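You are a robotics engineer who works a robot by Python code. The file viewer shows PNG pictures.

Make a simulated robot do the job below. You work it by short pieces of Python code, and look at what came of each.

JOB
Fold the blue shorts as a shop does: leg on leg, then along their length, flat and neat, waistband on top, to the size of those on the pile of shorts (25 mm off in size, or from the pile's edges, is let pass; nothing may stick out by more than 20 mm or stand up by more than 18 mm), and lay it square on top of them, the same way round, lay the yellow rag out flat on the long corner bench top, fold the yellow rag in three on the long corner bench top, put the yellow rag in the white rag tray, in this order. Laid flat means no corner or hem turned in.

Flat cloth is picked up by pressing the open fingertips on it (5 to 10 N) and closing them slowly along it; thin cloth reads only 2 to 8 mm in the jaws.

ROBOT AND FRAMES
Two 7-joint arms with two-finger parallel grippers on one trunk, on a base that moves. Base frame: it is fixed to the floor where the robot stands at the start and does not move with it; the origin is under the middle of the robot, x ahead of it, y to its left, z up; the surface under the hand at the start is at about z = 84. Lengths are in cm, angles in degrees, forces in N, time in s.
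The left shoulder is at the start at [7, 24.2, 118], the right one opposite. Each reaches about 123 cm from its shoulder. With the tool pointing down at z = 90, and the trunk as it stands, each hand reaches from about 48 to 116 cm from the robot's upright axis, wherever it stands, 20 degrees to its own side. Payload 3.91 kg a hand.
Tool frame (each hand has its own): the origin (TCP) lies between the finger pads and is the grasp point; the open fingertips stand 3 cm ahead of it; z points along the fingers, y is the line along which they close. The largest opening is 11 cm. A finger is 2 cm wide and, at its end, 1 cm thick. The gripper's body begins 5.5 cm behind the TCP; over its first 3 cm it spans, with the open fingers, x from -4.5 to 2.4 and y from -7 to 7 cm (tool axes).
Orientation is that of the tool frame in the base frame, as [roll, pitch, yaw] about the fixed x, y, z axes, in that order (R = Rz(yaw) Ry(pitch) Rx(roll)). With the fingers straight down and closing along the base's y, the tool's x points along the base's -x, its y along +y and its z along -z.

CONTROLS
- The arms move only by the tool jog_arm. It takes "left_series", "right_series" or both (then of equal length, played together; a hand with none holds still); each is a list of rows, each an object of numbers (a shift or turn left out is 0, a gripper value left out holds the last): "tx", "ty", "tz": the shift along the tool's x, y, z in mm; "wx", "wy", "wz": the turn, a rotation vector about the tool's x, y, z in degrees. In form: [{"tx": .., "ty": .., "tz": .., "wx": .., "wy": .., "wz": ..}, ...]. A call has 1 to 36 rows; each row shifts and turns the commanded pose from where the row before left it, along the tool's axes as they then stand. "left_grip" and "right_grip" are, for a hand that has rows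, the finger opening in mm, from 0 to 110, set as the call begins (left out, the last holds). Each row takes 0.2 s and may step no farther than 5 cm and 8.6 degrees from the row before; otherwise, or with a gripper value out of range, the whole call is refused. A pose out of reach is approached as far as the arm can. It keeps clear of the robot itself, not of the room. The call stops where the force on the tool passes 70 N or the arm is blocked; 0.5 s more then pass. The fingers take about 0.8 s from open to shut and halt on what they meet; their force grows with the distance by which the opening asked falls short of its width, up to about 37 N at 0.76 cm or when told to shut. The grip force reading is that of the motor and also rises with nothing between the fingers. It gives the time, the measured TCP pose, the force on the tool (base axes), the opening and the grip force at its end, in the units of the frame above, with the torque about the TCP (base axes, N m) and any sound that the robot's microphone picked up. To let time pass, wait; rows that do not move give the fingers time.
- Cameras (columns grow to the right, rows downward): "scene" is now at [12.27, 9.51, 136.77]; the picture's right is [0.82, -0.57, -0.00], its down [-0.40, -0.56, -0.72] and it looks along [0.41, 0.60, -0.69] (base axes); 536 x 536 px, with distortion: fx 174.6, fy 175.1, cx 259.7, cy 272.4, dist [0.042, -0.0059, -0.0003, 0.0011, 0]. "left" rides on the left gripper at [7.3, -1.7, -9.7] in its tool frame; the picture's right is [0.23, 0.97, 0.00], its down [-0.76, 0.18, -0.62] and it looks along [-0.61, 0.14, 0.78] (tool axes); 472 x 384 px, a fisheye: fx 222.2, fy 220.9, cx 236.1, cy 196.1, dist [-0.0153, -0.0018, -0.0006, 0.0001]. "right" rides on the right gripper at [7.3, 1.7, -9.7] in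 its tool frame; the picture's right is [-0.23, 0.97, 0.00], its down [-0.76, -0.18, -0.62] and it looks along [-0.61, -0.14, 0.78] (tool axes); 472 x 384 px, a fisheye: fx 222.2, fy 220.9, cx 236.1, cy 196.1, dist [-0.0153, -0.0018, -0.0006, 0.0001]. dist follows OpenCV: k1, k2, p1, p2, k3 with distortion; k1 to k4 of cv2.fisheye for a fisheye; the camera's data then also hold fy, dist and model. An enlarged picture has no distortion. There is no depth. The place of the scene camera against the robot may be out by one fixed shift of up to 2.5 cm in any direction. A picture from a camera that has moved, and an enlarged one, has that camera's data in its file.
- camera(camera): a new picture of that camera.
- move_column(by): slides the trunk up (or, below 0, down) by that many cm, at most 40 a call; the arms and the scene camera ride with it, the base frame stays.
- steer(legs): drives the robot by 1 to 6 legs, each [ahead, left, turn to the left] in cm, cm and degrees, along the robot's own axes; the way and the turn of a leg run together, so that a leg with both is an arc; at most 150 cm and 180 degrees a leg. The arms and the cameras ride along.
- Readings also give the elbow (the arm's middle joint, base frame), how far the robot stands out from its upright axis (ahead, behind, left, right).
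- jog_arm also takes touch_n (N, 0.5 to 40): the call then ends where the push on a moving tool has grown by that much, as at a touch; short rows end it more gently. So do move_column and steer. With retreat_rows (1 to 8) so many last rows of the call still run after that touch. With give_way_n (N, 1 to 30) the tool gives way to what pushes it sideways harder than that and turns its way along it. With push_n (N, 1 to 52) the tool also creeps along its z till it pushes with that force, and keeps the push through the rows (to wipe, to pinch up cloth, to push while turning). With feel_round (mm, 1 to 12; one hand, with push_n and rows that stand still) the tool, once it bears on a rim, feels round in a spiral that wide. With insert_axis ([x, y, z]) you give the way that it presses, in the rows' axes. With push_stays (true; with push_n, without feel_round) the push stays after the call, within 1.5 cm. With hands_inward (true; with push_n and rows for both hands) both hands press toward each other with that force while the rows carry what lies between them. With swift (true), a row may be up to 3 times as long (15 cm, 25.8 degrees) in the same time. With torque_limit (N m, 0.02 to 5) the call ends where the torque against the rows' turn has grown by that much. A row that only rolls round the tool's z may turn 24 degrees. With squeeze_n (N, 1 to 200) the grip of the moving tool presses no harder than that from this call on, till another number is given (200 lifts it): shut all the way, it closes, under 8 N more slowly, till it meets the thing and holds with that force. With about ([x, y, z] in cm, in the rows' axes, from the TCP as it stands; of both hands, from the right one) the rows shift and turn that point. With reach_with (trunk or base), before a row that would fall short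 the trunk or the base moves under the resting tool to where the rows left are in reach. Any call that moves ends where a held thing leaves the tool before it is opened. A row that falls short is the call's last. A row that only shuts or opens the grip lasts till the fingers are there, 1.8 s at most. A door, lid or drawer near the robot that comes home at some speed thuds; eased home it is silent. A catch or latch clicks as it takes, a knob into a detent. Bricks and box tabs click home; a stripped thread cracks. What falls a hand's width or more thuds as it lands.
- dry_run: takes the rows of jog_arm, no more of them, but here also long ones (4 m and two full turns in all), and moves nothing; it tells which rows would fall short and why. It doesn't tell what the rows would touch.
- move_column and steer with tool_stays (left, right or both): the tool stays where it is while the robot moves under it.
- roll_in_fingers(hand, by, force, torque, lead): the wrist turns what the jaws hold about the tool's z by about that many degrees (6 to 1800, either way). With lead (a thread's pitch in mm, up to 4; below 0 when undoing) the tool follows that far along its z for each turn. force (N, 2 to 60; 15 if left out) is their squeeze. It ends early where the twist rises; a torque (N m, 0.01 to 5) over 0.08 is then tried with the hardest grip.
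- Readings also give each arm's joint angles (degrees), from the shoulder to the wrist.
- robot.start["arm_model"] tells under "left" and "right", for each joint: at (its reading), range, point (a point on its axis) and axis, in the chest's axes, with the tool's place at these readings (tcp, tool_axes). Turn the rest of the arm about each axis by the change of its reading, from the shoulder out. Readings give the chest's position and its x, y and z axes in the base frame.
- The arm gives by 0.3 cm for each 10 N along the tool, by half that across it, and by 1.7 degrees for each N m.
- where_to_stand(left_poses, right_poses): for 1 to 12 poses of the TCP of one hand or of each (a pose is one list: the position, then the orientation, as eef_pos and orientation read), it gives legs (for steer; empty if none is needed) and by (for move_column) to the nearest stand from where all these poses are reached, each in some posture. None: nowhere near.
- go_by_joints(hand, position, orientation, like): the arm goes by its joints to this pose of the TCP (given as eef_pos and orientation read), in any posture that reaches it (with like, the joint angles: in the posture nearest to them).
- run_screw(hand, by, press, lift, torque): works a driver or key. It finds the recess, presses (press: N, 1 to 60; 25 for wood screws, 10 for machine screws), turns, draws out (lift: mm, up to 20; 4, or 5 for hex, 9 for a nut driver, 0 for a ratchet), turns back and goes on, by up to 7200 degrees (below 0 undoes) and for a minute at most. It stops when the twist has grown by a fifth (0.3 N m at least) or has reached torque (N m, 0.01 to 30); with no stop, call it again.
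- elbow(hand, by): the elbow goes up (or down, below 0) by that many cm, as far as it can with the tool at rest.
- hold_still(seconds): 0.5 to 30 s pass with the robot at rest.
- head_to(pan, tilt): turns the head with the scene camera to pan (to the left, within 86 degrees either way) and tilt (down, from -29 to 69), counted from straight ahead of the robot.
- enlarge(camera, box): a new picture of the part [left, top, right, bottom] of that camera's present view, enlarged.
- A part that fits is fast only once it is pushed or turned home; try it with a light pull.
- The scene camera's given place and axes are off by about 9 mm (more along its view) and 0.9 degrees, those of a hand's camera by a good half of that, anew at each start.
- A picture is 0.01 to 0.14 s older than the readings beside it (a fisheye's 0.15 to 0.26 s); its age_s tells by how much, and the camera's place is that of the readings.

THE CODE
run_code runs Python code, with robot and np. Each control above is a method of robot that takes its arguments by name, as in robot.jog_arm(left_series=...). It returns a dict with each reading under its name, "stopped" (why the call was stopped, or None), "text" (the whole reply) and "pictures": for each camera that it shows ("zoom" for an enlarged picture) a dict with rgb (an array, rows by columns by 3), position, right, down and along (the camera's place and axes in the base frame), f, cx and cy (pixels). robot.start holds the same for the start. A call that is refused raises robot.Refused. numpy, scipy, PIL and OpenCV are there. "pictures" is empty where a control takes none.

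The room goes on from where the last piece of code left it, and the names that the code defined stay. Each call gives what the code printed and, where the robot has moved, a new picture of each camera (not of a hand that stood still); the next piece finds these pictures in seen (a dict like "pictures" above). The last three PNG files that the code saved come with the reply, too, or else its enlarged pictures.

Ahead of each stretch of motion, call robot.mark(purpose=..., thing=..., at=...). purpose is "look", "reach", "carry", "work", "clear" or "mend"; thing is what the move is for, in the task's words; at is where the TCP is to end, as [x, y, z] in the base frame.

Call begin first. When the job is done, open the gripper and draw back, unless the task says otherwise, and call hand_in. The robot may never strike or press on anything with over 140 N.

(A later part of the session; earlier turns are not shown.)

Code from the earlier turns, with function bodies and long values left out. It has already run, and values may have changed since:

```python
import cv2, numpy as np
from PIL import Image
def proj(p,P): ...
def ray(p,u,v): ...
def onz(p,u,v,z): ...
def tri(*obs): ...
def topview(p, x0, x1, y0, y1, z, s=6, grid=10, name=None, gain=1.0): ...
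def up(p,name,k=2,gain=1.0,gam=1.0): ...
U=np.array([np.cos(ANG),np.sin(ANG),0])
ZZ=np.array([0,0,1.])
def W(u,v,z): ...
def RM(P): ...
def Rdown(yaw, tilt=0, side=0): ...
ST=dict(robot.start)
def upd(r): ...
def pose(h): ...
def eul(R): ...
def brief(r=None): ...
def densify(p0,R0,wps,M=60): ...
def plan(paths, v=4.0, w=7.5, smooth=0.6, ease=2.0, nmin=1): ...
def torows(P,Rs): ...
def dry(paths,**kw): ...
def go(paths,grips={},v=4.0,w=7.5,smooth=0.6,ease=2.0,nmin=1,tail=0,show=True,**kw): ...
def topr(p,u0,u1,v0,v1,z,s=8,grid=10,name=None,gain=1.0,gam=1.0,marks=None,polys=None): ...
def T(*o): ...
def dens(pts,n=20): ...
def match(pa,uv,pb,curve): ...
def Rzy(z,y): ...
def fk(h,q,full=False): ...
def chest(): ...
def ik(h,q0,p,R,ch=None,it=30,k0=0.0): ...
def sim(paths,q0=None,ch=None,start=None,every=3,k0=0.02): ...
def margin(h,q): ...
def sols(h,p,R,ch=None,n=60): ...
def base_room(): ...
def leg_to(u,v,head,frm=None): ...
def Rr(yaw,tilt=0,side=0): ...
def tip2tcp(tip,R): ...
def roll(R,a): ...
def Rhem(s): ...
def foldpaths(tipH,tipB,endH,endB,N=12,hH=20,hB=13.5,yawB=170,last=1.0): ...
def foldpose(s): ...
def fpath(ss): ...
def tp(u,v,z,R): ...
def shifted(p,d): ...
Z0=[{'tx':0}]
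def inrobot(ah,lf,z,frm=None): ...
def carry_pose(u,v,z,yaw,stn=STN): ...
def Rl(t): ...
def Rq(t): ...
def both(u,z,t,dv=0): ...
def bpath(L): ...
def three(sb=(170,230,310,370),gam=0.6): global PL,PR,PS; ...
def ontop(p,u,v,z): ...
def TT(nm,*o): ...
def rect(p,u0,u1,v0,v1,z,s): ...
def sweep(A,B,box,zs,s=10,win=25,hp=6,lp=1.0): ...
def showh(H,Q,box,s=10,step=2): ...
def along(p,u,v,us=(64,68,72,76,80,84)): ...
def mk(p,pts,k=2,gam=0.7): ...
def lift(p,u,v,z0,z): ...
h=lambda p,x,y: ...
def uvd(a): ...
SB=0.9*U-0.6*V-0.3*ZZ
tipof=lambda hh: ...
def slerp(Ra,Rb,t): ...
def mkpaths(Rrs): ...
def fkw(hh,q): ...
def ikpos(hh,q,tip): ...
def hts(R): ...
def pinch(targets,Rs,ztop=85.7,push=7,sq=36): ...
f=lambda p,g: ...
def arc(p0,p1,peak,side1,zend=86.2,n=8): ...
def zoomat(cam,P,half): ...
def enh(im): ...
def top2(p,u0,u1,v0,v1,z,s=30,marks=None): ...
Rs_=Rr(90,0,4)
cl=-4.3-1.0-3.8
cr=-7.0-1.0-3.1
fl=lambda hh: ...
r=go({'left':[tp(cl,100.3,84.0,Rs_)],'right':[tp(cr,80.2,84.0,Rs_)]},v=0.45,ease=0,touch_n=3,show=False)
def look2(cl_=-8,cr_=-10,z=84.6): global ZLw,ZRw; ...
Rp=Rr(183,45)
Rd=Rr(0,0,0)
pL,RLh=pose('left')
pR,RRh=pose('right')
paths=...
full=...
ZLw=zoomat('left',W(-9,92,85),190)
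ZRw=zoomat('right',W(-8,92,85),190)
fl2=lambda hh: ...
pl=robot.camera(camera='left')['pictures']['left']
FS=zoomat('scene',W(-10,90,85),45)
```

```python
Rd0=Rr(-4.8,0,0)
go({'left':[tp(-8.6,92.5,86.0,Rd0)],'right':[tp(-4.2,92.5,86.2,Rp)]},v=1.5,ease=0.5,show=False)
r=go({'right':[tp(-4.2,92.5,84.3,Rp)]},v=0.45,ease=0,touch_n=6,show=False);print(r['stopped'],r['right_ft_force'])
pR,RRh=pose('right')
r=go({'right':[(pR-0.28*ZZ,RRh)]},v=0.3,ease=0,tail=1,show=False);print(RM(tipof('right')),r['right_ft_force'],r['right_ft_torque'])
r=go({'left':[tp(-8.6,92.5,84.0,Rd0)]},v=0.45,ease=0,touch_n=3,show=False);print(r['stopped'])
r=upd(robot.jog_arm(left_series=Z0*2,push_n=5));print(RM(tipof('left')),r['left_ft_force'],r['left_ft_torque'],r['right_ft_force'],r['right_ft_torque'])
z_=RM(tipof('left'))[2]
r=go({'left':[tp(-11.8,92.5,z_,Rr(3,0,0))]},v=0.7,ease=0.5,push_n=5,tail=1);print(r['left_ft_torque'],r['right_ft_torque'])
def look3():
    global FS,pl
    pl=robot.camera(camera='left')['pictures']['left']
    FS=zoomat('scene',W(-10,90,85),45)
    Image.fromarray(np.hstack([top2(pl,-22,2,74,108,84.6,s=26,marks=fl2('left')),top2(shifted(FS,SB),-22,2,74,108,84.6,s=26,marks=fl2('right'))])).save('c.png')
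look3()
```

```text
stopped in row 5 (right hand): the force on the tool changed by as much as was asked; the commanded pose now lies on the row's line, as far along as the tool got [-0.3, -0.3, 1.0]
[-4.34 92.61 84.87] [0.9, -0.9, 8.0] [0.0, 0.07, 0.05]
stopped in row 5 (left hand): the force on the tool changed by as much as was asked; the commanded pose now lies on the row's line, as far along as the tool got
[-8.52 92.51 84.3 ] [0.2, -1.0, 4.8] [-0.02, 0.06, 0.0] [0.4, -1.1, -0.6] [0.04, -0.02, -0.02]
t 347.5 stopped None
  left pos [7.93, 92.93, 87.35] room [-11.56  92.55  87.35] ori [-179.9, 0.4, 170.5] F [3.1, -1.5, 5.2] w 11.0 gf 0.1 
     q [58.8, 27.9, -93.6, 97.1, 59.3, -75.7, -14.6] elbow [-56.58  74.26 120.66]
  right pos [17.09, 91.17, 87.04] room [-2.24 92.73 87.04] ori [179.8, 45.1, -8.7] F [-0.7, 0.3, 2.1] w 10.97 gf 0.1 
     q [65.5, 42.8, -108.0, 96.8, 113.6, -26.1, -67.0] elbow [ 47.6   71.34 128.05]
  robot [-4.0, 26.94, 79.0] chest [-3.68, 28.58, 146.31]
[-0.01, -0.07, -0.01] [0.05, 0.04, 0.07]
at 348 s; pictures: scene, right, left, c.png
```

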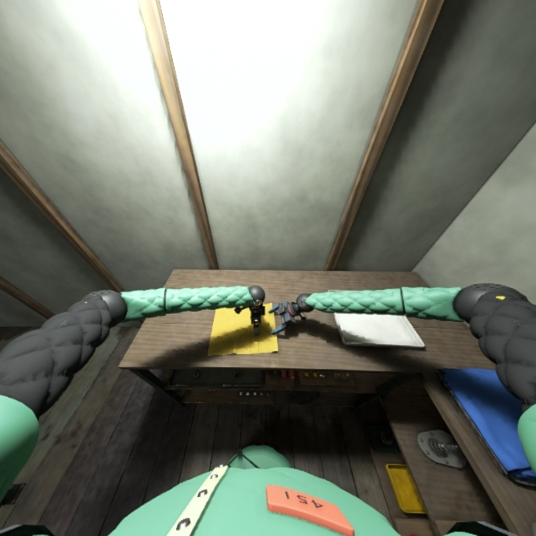

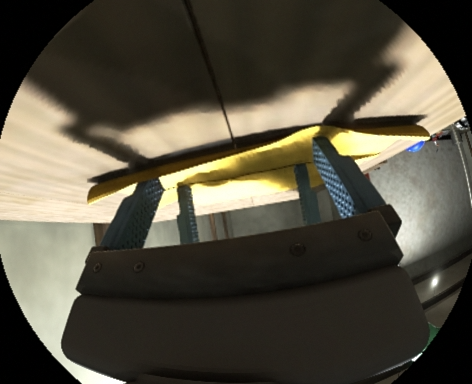

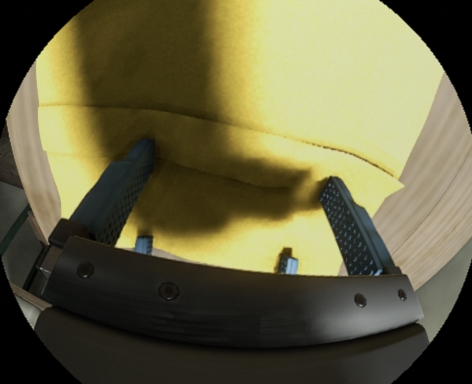

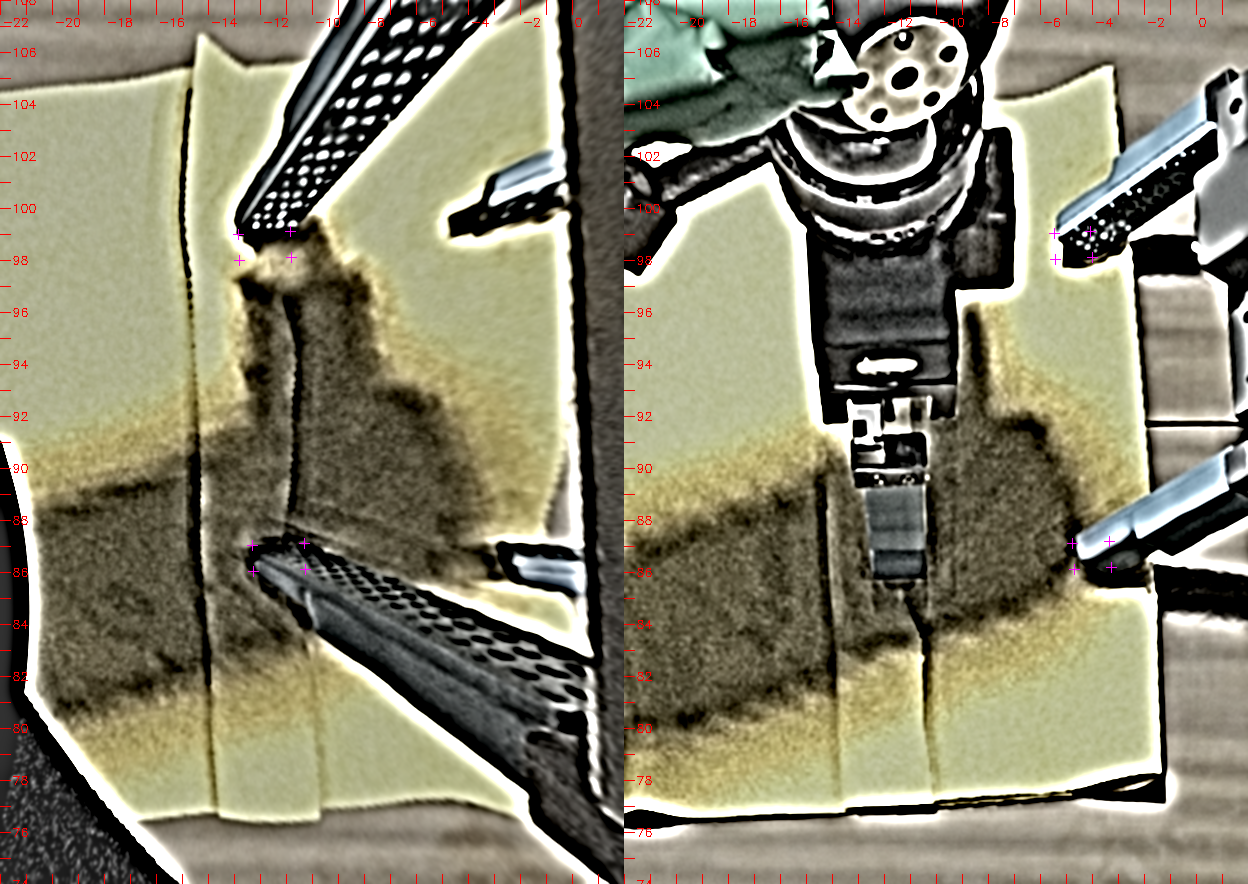

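```python
pR,RRh=pose('right');ax=(RRh.T@-ZZ).round(3).tolist();print(ax)
try:
    r=upd(robot.jog_arm(right_series=Z0*4,push_n=14,push_stays=True,insert_axis=ax));brief(r);print(RM(tipof('right')))
except robot.Refused as e: print('refused',e)
```

```text
[0.708, -0.002, 0.706]
t 348.6 stopped None
  left pos [7.62, 92.77, 87.37] room [-11.83  92.33  87.37] ori [-179.9, 0.4, 170.6] F [2.4, 0.2, 2.5] w 11.0 gf 0.1 
     q [58.8, 27.9, -93.6, 96.9, 59.3, -75.7, -14.7] elbow [-56.58  74.26 120.66]
  right pos [17.09, 91.04, 86.96] room [-2.21 92.6  86.96] ori [180.0, 45.4, -8.6] F [-1.1, -2.6, 15.1] w 10.97 gf 0.1 
     q [64.9, 42.8, -107.3, 96.4, 114.2, -26.4, -67.9] elbow [ 47.87  71.6  127.67]
  robot [-4.0, 26.94, 79.1] chest [-3.68, 28.28, 146.41]
[-4.34 92.48 84.85]
at 349 s; pictures: scene
```

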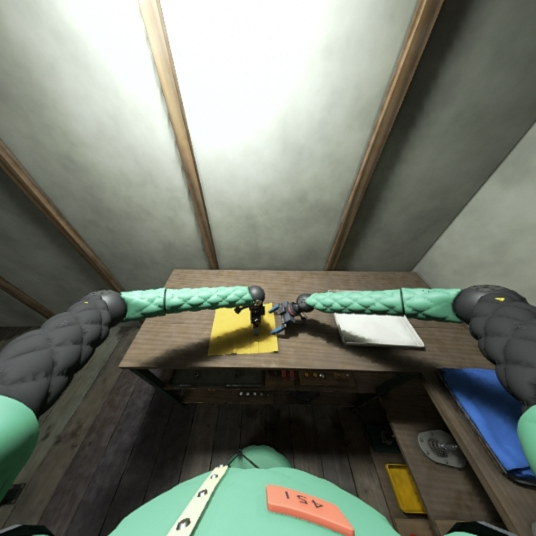

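```python
pL,RLh=pose('left')
r=go({'left':[(pL-4.5*U,Rr(3.5,0,0))]},v=0.7,ease=0.5,push_n=3.5,tail=1);print(r['left_ft_torque'],r['right_ft_torque'])
look3()
```

```text
t 350.5 stopped None
  left pos [3.23, 93.99, 87.1] room [-16.38  92.61  87.1 ] ori [179.9, -0.3, 171.6] F [0.7, 0.2, 2.6] w 11.0 gf 0.1 
     q [58.6, 31.9, -93.4, 98.6, 59.2, -75.3, -15.9] elbow [-60.04  72.47 121.29]
  right pos [17.09, 91.05, 86.97] room [-2.21 92.61 86.97] ori [180.0, 45.4, -8.6] F [-0.8, -3.1, 12.6] w 10.97 gf 0.0 
     q [64.9, 42.9, -107.3, 96.4, 114.1, -26.4, -67.9] elbow [ 47.75  71.34 127.89]
  robot [-4.0, 26.94, 79.1] chest [-3.95, 28.47, 146.25]
[0.0, -0.06, -0.02] [0.09, 0.17, 0.1]
at 351 s; pictures: scene, left, c.png
```

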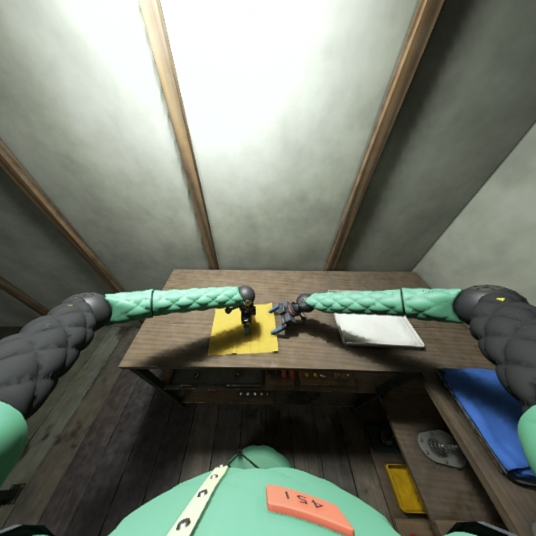

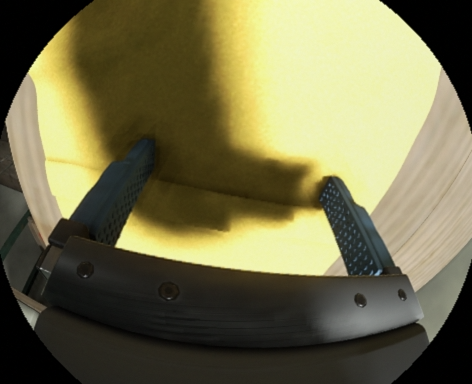

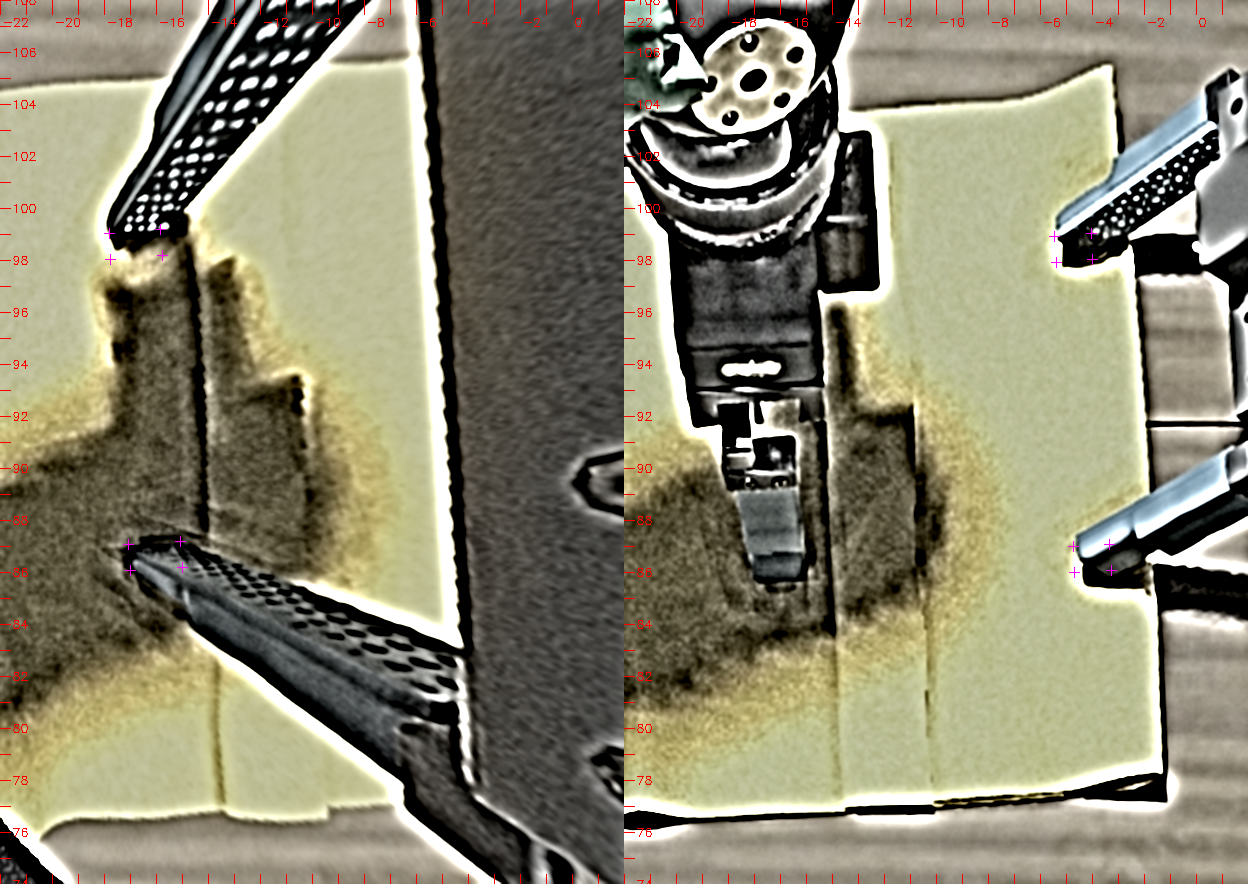

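```python
Rd1=Rr(3.5,0,0)
go({'left':[tp(-16,92.3,85.8,Rd1),tp(-9.3,92.0,85.9,Rd1),tp(-8.9,92.0,85.3,Rd1)]},v=2.0,ease=0.7,smooth=0.3,show=False)
r=go({'left':[tp(-8.9,92.0,83.8,Rd1)]},v=0.4,ease=0,touch_n=2.5,show=False);print(r['stopped'],RM(tipof('left')),r['right_ft_force'])
pL,RLh=pose('left')
r=go({'left':[(pL-4.0*U,Rd1)]},v=0.6,ease=0.5,push_n=2.5,tail=1);print(r['left_ft_torque'],r['right_ft_torque'])
look3()
```

```text
stopped in row 4 (left hand): the force on the tool changed by as much as was asked; the commanded pose now lies on the row's line, as far along as the tool got [-8.83 92.07 84.27] [-1.1, -0.9, 15.3]
t 355.6 stopped None
  left pos [6.38, 92.7, 87.16] room [-13.03  92.    87.16] ori [179.9, 0.1, 171.6] F [1.1, -0.7, 1.8] w 11.0 gf 0.1 
     q [58.0, 29.1, -92.9, 98.0, 58.5, -76.1, -13.9] elbow [-58.09  73.38 120.35]
  right pos [17.09, 91.04, 86.96] room [-2.21 92.6  86.96] ori [-179.9, 45.4, -8.5] F [0.2, -1.0, 15.1] w 10.97 gf 0.0 
     q [64.7, 42.9, -107.2, 96.4, 114.2, -26.3, -68.0] elbow [ 47.75  71.34 127.89]
  robot [-4.0, 26.94, 79.1] chest [-3.73, 28.38, 146.49]
[-0.06, -0.02, 0.05] [0.09, 0.19, 0.07]
at 356 s; pictures: scene, left, c.png
```

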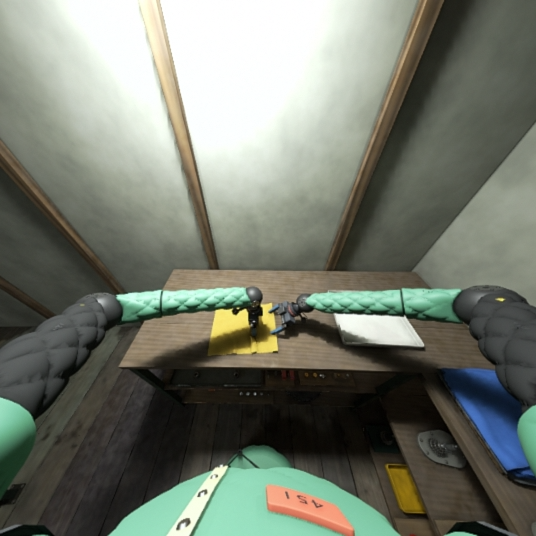

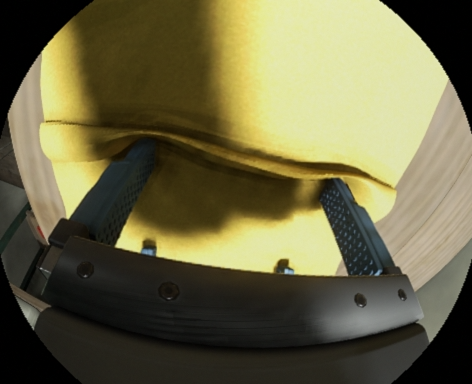

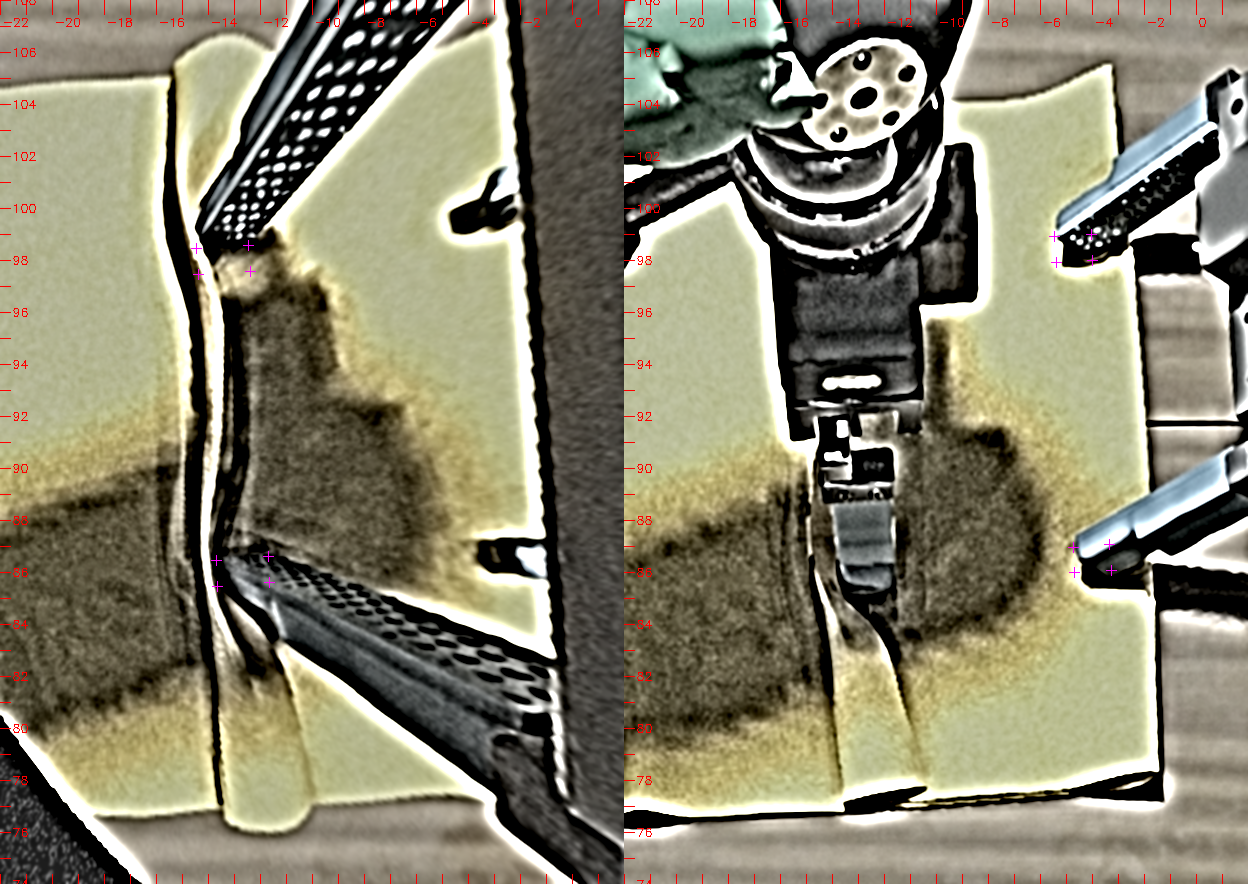

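```python
pL,RLh=pose('left')
r=go({'left':[(pL-5.5*U,Rd1)]},v=0.7,ease=0.5,push_n=2.5,tail=1);print(r['left_ft_torque'],r['right_ft_torque'])
def look3(u0=-26,u1=-2):
    global FS,pl
    pl=robot.camera(camera='left')['pictures']['left']
    FS=zoomat('scene',W(-14,90,85),48)
    Image.fromarray(np.hstack([top2(pl,u0,u1,74,108,84.6,s=26,marks=fl2('left')),top2(shifted(FS,SB),u0,u1,74,108,84.6,s=26,marks=fl2('right'))])).save('c.png')
look3()
```

```text
t 358.0 stopped None
  left pos [1.14, 93.86, 87.29] room [-18.4   92.05  87.29] ori [179.9, 0.4, 171.6] F [1.3, -0.9, 3.2] w 11.0 gf 0.1 
     q [57.7, 34.2, -92.4, 100.0, 58.9, -74.8, -16.9] elbow [-62.09  71.31 121.64]
  right pos [17.06, 91.04, 86.96] room [-2.24 92.6  86.96] ori [-179.9, 45.5, -8.9] F [-0.2, 0.3, 15.1] w 10.96 gf 0.1 
     q [64.7, 42.9, -107.2, 96.4, 114.1, -26.2, -67.9] elbow [ 47.75  71.34 127.89]
  robot [-4.0, 26.94, 79.0] chest [-3.86, 28.4, 146.46]
[-0.07, -0.08, 0.06] [0.04, 0.21, -0.07]
at 358 s; pictures: scene, left, c.png
```

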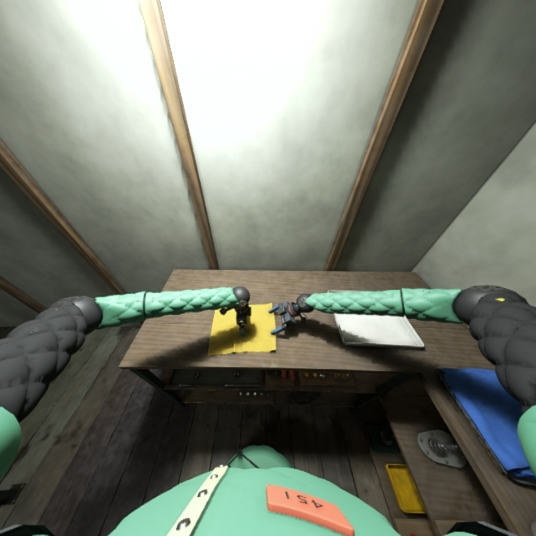

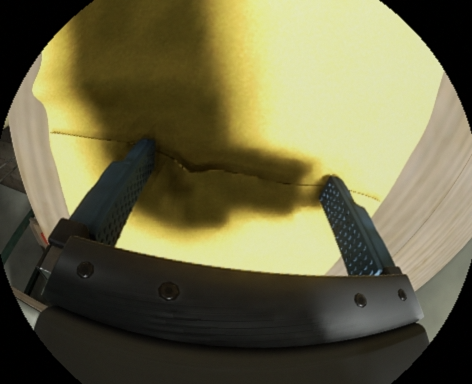

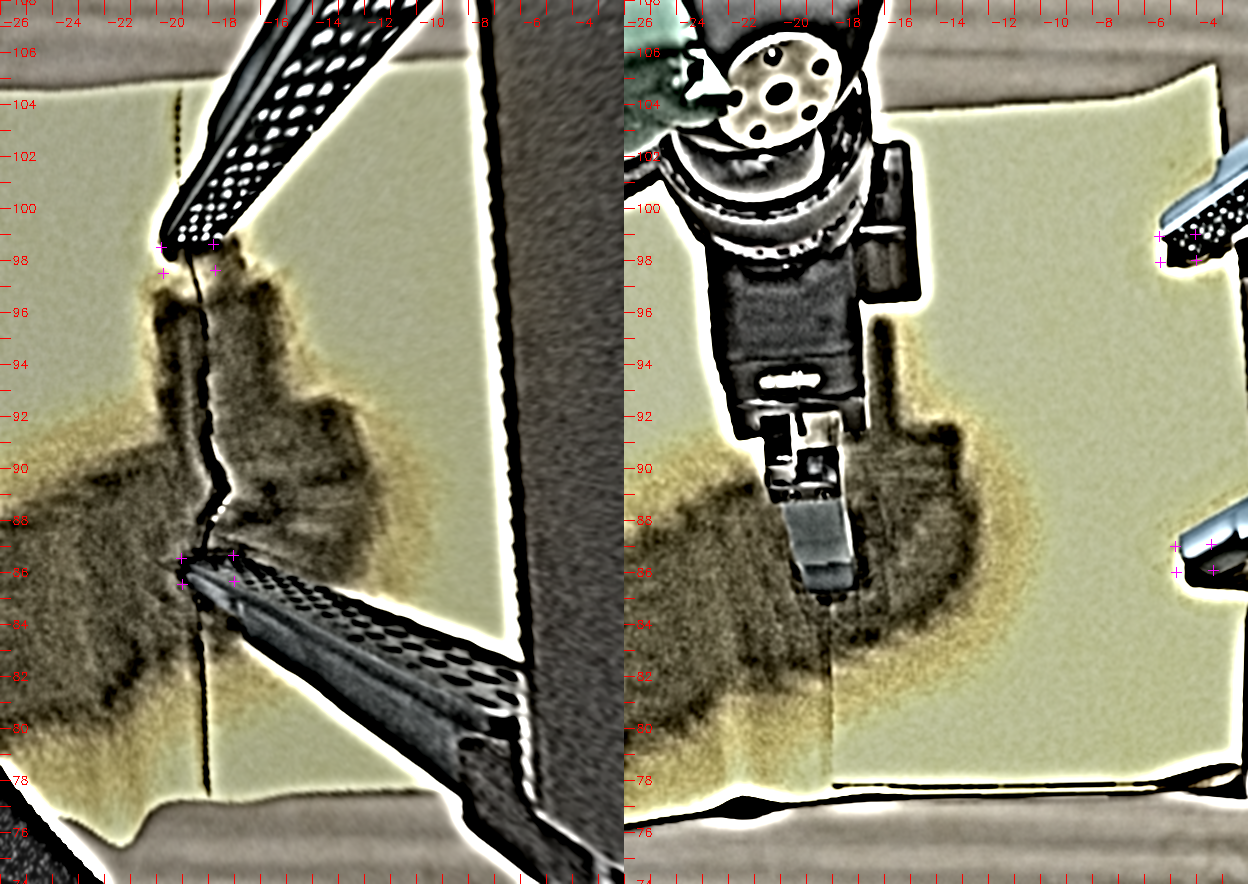

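```python
FS=zoomat('scene',W(-18,90,85),55)
topr(shifted(FS,SB),-42,6,70,110,84.2,s=20,grid=2,gam=1.5,name='top.png');
```

```text
at 358 s; pictures: top.png
```

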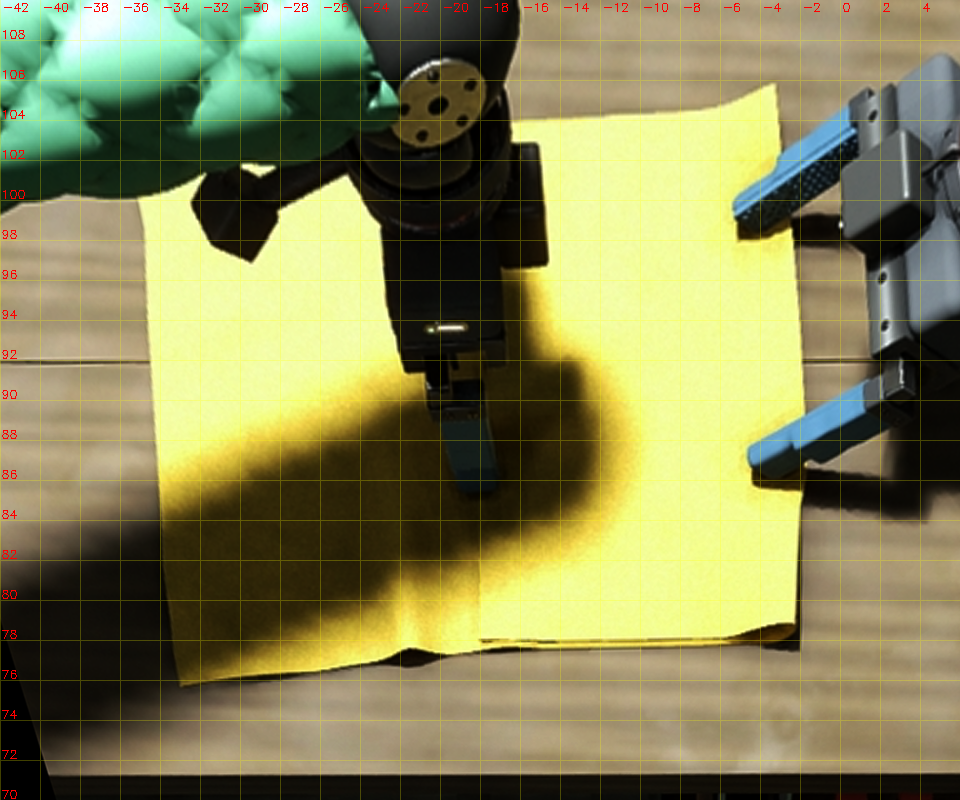

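```python
Rh=Rr(94.5,0,-1)
near=np.array([-31.2,77.7]);far=np.array([-33.5,100.8])
pL,RLh=pose('left');pR,RRh=pose('right')
paths={'left':[tp(-20,93,89,Rr(10,0,0)),tp(-28,99,92,Rr(50,0,0)),tp(-33,100.8,91,Rr(85,0,0)),tp(far[0],far[1],88,Rh)],
       'right':[tp(-3,91,90,Rr(172,38)),tp(-8,81,93,Rr(135,18)),tp(-24,78,92,Rr(103,3)),tp(near[0],near[1],88,Rh)]}
full={'left':paths['left']+[tp(-20,102,93,Rr(94,0,20)),tp(-7,103,86,Rr(94,0,40))],'right':paths['right']+[tp(-18,79,93,Rr(94,0,20)),tp(-6,80,86,Rr(94,0,40))]}
sim(full);r=dry(full)
if 'every row' in r['text']:
    robot.mark(purpose='reach',thing='yellow rag: the two corners of its left end',at=tp(near[0],near[1],84.2,Rh)[0].round(1).tolist())
    go({'left':[(pL+1.2*ZZ,RLh)],'right':[(pR+1.5*ZZ,RRh)]},v=2,ease=0,show=False)
    go(paths,grips={'left':54,'right':54},ease=1.2,tail=1)
    ZL=zoomat('left',W(far[0],far[1],84.2),90);ZR=zoomat('right',W(near[0],near[1],84.2),90)
    Image.fromarray(np.hstack([top2(ZL,-40,-26,94,108,84.15,s=40,marks=fl2('left')),top2(ZR,-38,-24,71,85,84.15,s=40,marks=fl2('right'))])).save('ab.png')
    FS=zoomat('scene',W(-18,90,85),55)
    topr(shifted(FS,SB),-42,6,70,110,84.2,s=20,grid=2,gam=1.5,name='top.png');
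```

```text
left 0.0 err 0.0 [ 57.  34. -92.  99.  59. -74. -18.] elbow [-62.  72. 121.] wrist [-19.  92. 106.]
left 1.0 err 0.0 [ 60.  36. -91. 102.  62. -77. -12.] elbow [-63.  72. 124.] wrist [-20.  93. 111.]
left 2.0 err 0.0 [ 60.  41. -85.  98.  66. -78.  17.] elbow [-67.  70. 126.] wrist [-28.  99. 114.]
left 3.0 err 0.0 [ 58.  43. -82.  95.  66. -78.  46.] elbow [-69.  68. 125.] wrist [-33. 101. 113.]
left 4.0 err 0.0 [ 56.  43. -82.  93.  65. -75.  54.] elbow [-68.  67. 124.] wrist [-34. 101. 110.]
left 5.0 err 0.0 [ 70.  25. -97.  88.  65. -93.  70.] elbow [-54.  80. 129.] wrist [-12. 103. 114.]
left 6.0 err 0.0 [  71.   -0. -114.   62.   71.  -99.   73.] elbow [-31.  83. 128.] wrist [  7. 104. 103.]
right 0.0 err 0.0 [  64.   42. -106.   95.  114.  -27.  -68.] elbow [ 48.  72. 127.] wrist [ 11.  93. 100.]
right 1.0 err 0.0 [  70.   46. -110.  107.   80.  -26.  -23.] elbow [ 51.  72. 132.] wrist [ 10.  89. 107.]
right 2.0 err 0.0 [  62.   39. -100.  123.   42.  -67.   48.] elbow [ 46.  73. 125.] wrist [ -3.  76. 114.]
right 3.0 err 0.0 [ 60.  17. -97. 109.  54. -86.  83.] elbow [ 26.  79. 119.] wrist [-24.  77. 114.]
right 4.0 err 0.0 [ 58.   8. -98.  98.  57. -85.  91.] elbow [ 18.  79. 117.] wrist [-32.  78. 110.]
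right 5.0 err 0.0 [ 54.  31. -89. 116.  57. -68.  81.] elbow [ 39.  73. 118.] wrist [-10.  80. 114.]
right 6.0 err 0.0 [ 44.  48. -86. 112.  74. -40.  52.] elbow [ 52.  62. 118.] wrist [  8.  81. 103.]
24 rows: every row is in reach
t 364.0 stopped None
  left pos [-11.97, 105.44, 91.21] room [-33.63 100.65  91.21] ori [-179.1, 0.0, -97.7] F [0.1, -0.7, 0.7] w 5.41 gf 0.1 
     q [52.7, 42.9, -76.6, 94.7, 62.1, -78.7, 54.2] elbow [-68.67  65.71 121.78]
  right pos [-14.41, 82.35, 91.11] room [-31.22  77.55  91.11] ori [-179.0, -0.1, -97.5] F [0.5, -0.3, -0.2] w 5.46 gf 0.0 
     q [56.0, 9.1, -95.3, 100.5, 54.5, -87.3, 90.6] elbow [ 18.47  77.98 115.89]
  robot [-4.0, 26.94, 79.1] chest [-4.37, 28.72, 146.43]
at 364 s; pictures: scene, right, left, ab.png, top.png
```

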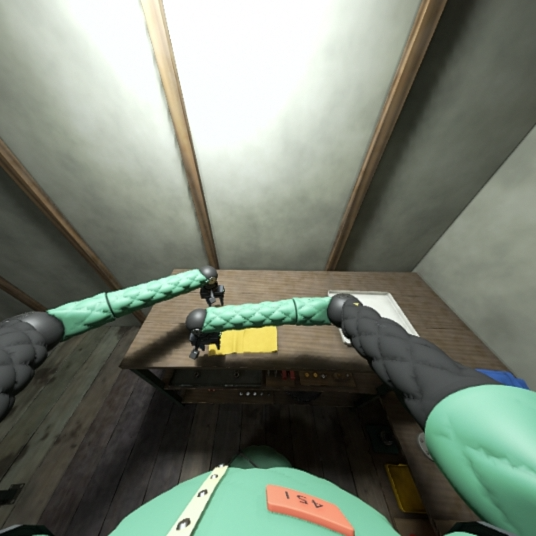

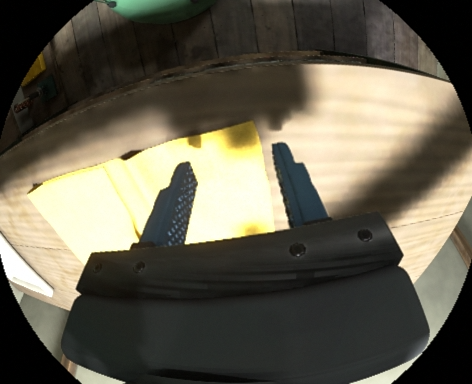

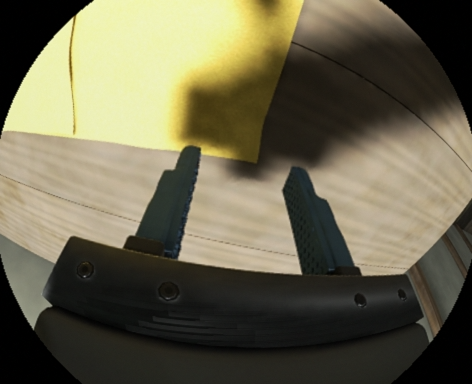

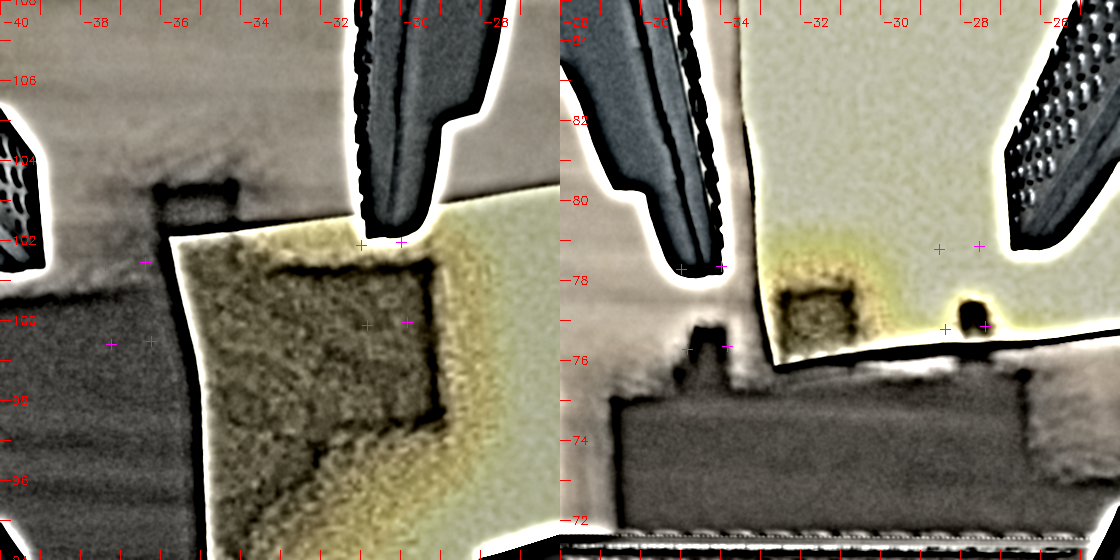

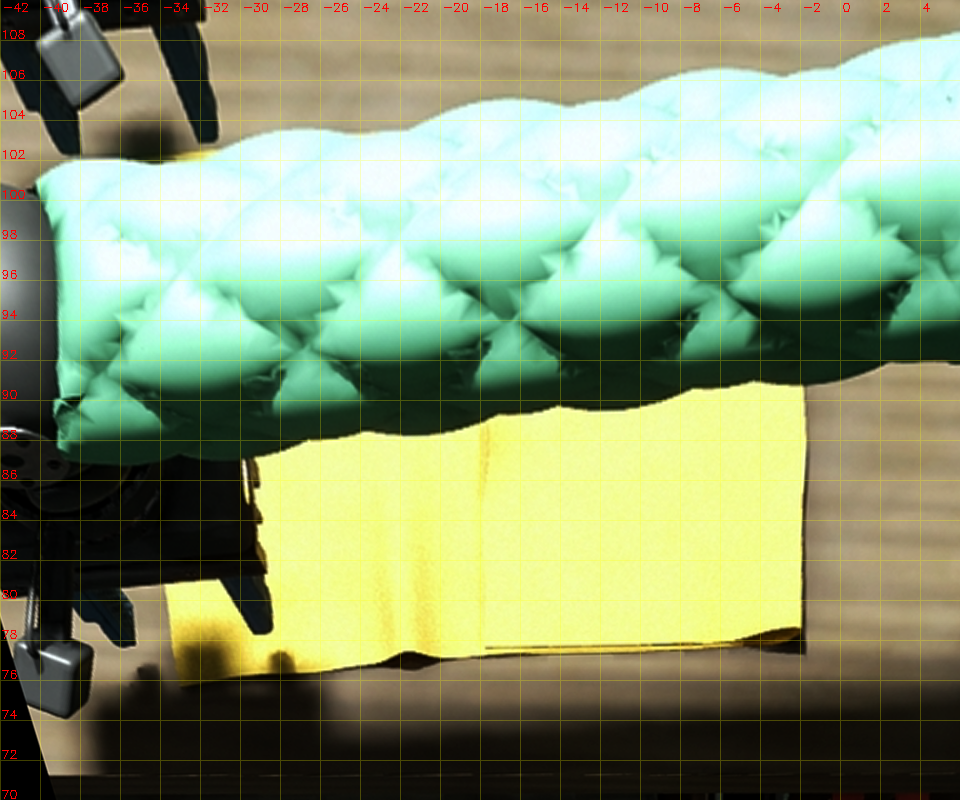

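```python
far=np.array([-33.85,100.7]);near=np.array([-31.35,78.0])
go({'left':[tp(far[0],far[1],85.3,Rh)],'right':[tp(near[0],near[1],85.3,Rh)]},v=1.6,ease=0.7,show=False)
r=go({'left':[tp(far[0],far[1],83.3,Rh)],'right':[tp(near[0],near[1],83.3,Rh)]},v=0.45,ease=0,touch_n=4,show=False);print(r['stopped'],r['t'])
r=upd(robot.jog_arm(left_series=Z0*2,right_series=Z0*2,push_n=7));print(r['t'],r['left_ft_force'],r['right_ft_force'],r['left_ft_torque'],r['right_ft_torque'],RM(tipof('left')),RM(tipof('right')))
r=upd(robot.jog_arm(left_series=Z0*8,right_series=Z0*8,left_grip=0,right_grip=0,push_n=7,squeeze_n=7.5));brief(r)
ZL2=zoomat('left',tipof('left')+0.5*ZZ,60);ZR2=zoomat('right',tipof('right')+0.5*ZZ,60)
Image.fromarray(cv2.resize(np.hstack([f(ZL2,0.7),f(ZR2,0.8)]),None,fx=1.4,fy=1.4,interpolation=cv2.INTER_CUBIC)).save('ab.png')
FS=zoomat('scene',W(-18,90,85),55)
topr(shifted(FS,SB),-42,6,70,110,84.2,s=20,grid=2,gam=1.5,name='top.png');
```

```text
stopped in row 5 (right hand): the force on the tool changed by as much as was asked; the commanded pose now lies on the row's line, as far along as the tool got 366.6
367.5 [-1.2, -1.6, 6.6] [-0.6, 0.1, 9.6] [-0.02, -0.19, -0.01] [-0.08, -0.27, -0.02] [-33.83 100.75  84.07] [-31.58  78.1   84.16]
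t 372.6 stopped None
  left pos [-12.16, 105.63, 87.19] room [-33.86 100.79  87.19] ori [-178.7, 0.1, -97.7] F [-0.9, -1.3, 10.6] w 0.28 gf 9.2 
     q [50.3, 41.5, -76.5, 90.9, 60.6, -75.7, 52.5] elbow [-67.77  65.4  120.04]
  right pos [-14.51, 83.08, 87.14] room [-31.47  78.25  87.14] ori [-179.2, -0.3, -97.7] F [0.4, 0.0, 5.9] w 0.67 gf 6.3 
     q [54.0, 8.5, -96.3, 96.1, 52.8, -84.3, 88.5] elbow [ 18.09  76.93 114.47]
  robot [-4.0, 26.94, 79.1] chest [-4.25, 28.49, 146.52]
at 373 s; pictures: scene, right, left, ab.png, top.png
```

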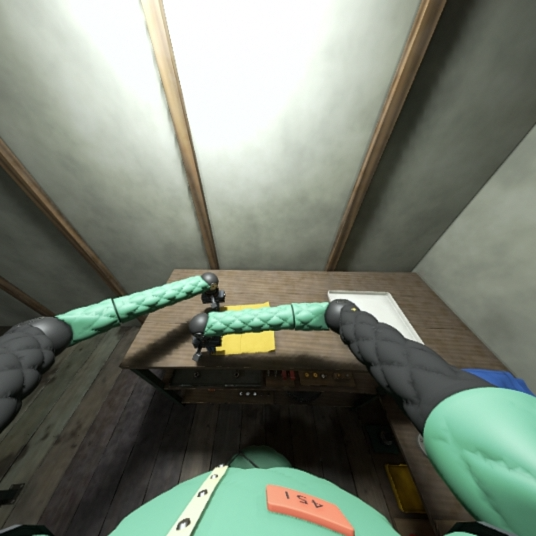

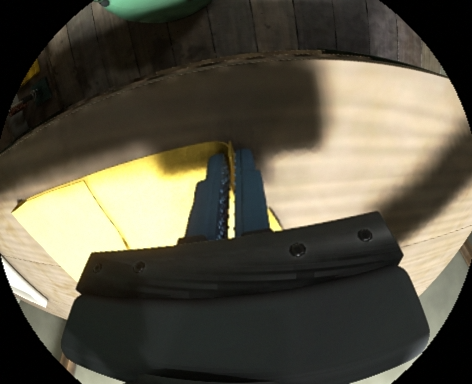

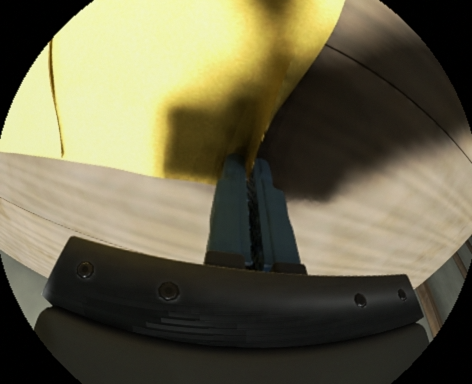

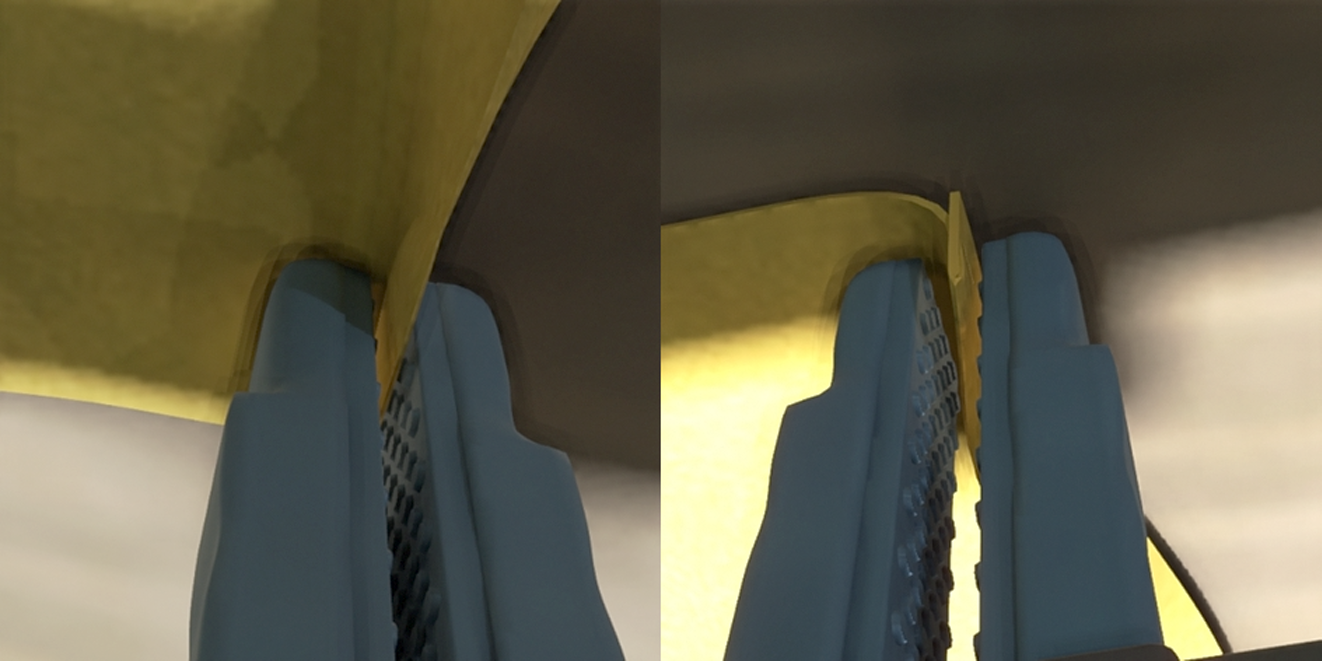

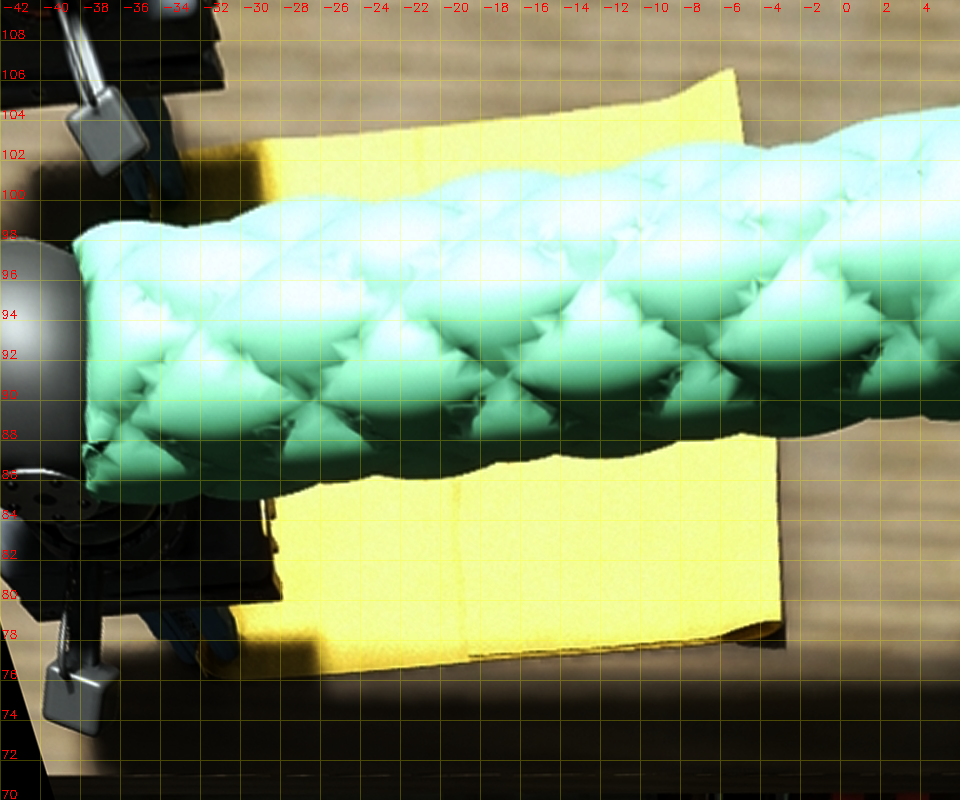

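```python
r=upd(robot.jog_arm(left_series=Z0,right_series=Z0,left_grip=0,right_grip=0,squeeze_n=36));print(r['left_width'],r['right_width'],r['left_finger_force'],r['right_finger_force'])
def arc(p0,p1,peak,side1,zend=86.3,n=8,hd_=94.5):
    out=[]
    for k in range(1,n+1):
        t=k/n;s=(1-np.cos(np.pi*t))/2*0.6+0.4*t
        u_=p0[0]+(p1[0]-p0[0])*s;v_=p0[1]+(p1[1]-p0[1])*s
        z_=p0[2]+(zend-p0[2])*t+(peak-(zend-p0[2])/2)*np.sin(np.pi*t)
        out.append(tp(u_,v_,z_,Rr(hd_,0,side1*min(1,t*1.15))))
    return out
tl,tr=RM(tipof('left')),RM(tipof('right'))
paths={'left':arc(tl,(-10.85,102.9),7.8,42),'right':arc(tr,(-8.9,79.75),7.8,42)}
r=dry(paths,v=2.2)
if 'every row' in r['text'] and min(ST['left_width'],ST['right_width'])>0.12:
    robot.mark(purpose='work',thing='yellow rag: fold the left third over',at=paths['right'][-1][0].round(1).tolist())
    go(paths,v=2.2,w=6,ease=1.5,tail=1)
    FS=zoomat('scene',W(-12,90,85),42);up(FS,'a.png',gam=1.3)
    topr(shifted(FS,SB),-32,8,70,110,84.4,s=20,grid=2,gam=1.5,name='top.png');
```

```text
0.28 0.68 8.5 7.1
16 rows: every row is in reach
t 377.2 stopped None
  left pos [12.95, 102.71, 88.09] room [ -8.69 103.16  88.09] ori [137.6, -0.3, -97.2] F [0.4, 0.0, 0.0] w 0.28 gf 8.6 
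     q [65.6, 5.2, -103.1, 65.6, 58.9, -106.9, 71.4] elbow [-36.3   81.35 123.4 ]
  right pos [9.91, 79.76, 88.24] room [-6.89 80.08 88.24] ori [138.2, 0.3, -97.3] F [-0.6, 0.1, 0.3] w 0.25 gf 37.1 
     q [43.5, 45.6, -85.4, 111.9, 72.0, -39.3, 52.9] elbow [ 50.03  61.75 117.42]
  robot [-3.99, 26.94, 79.0] chest [-3.46, 28.62, 146.49]
at 378 s; pictures: scene, right, left, a.png, top.png
```

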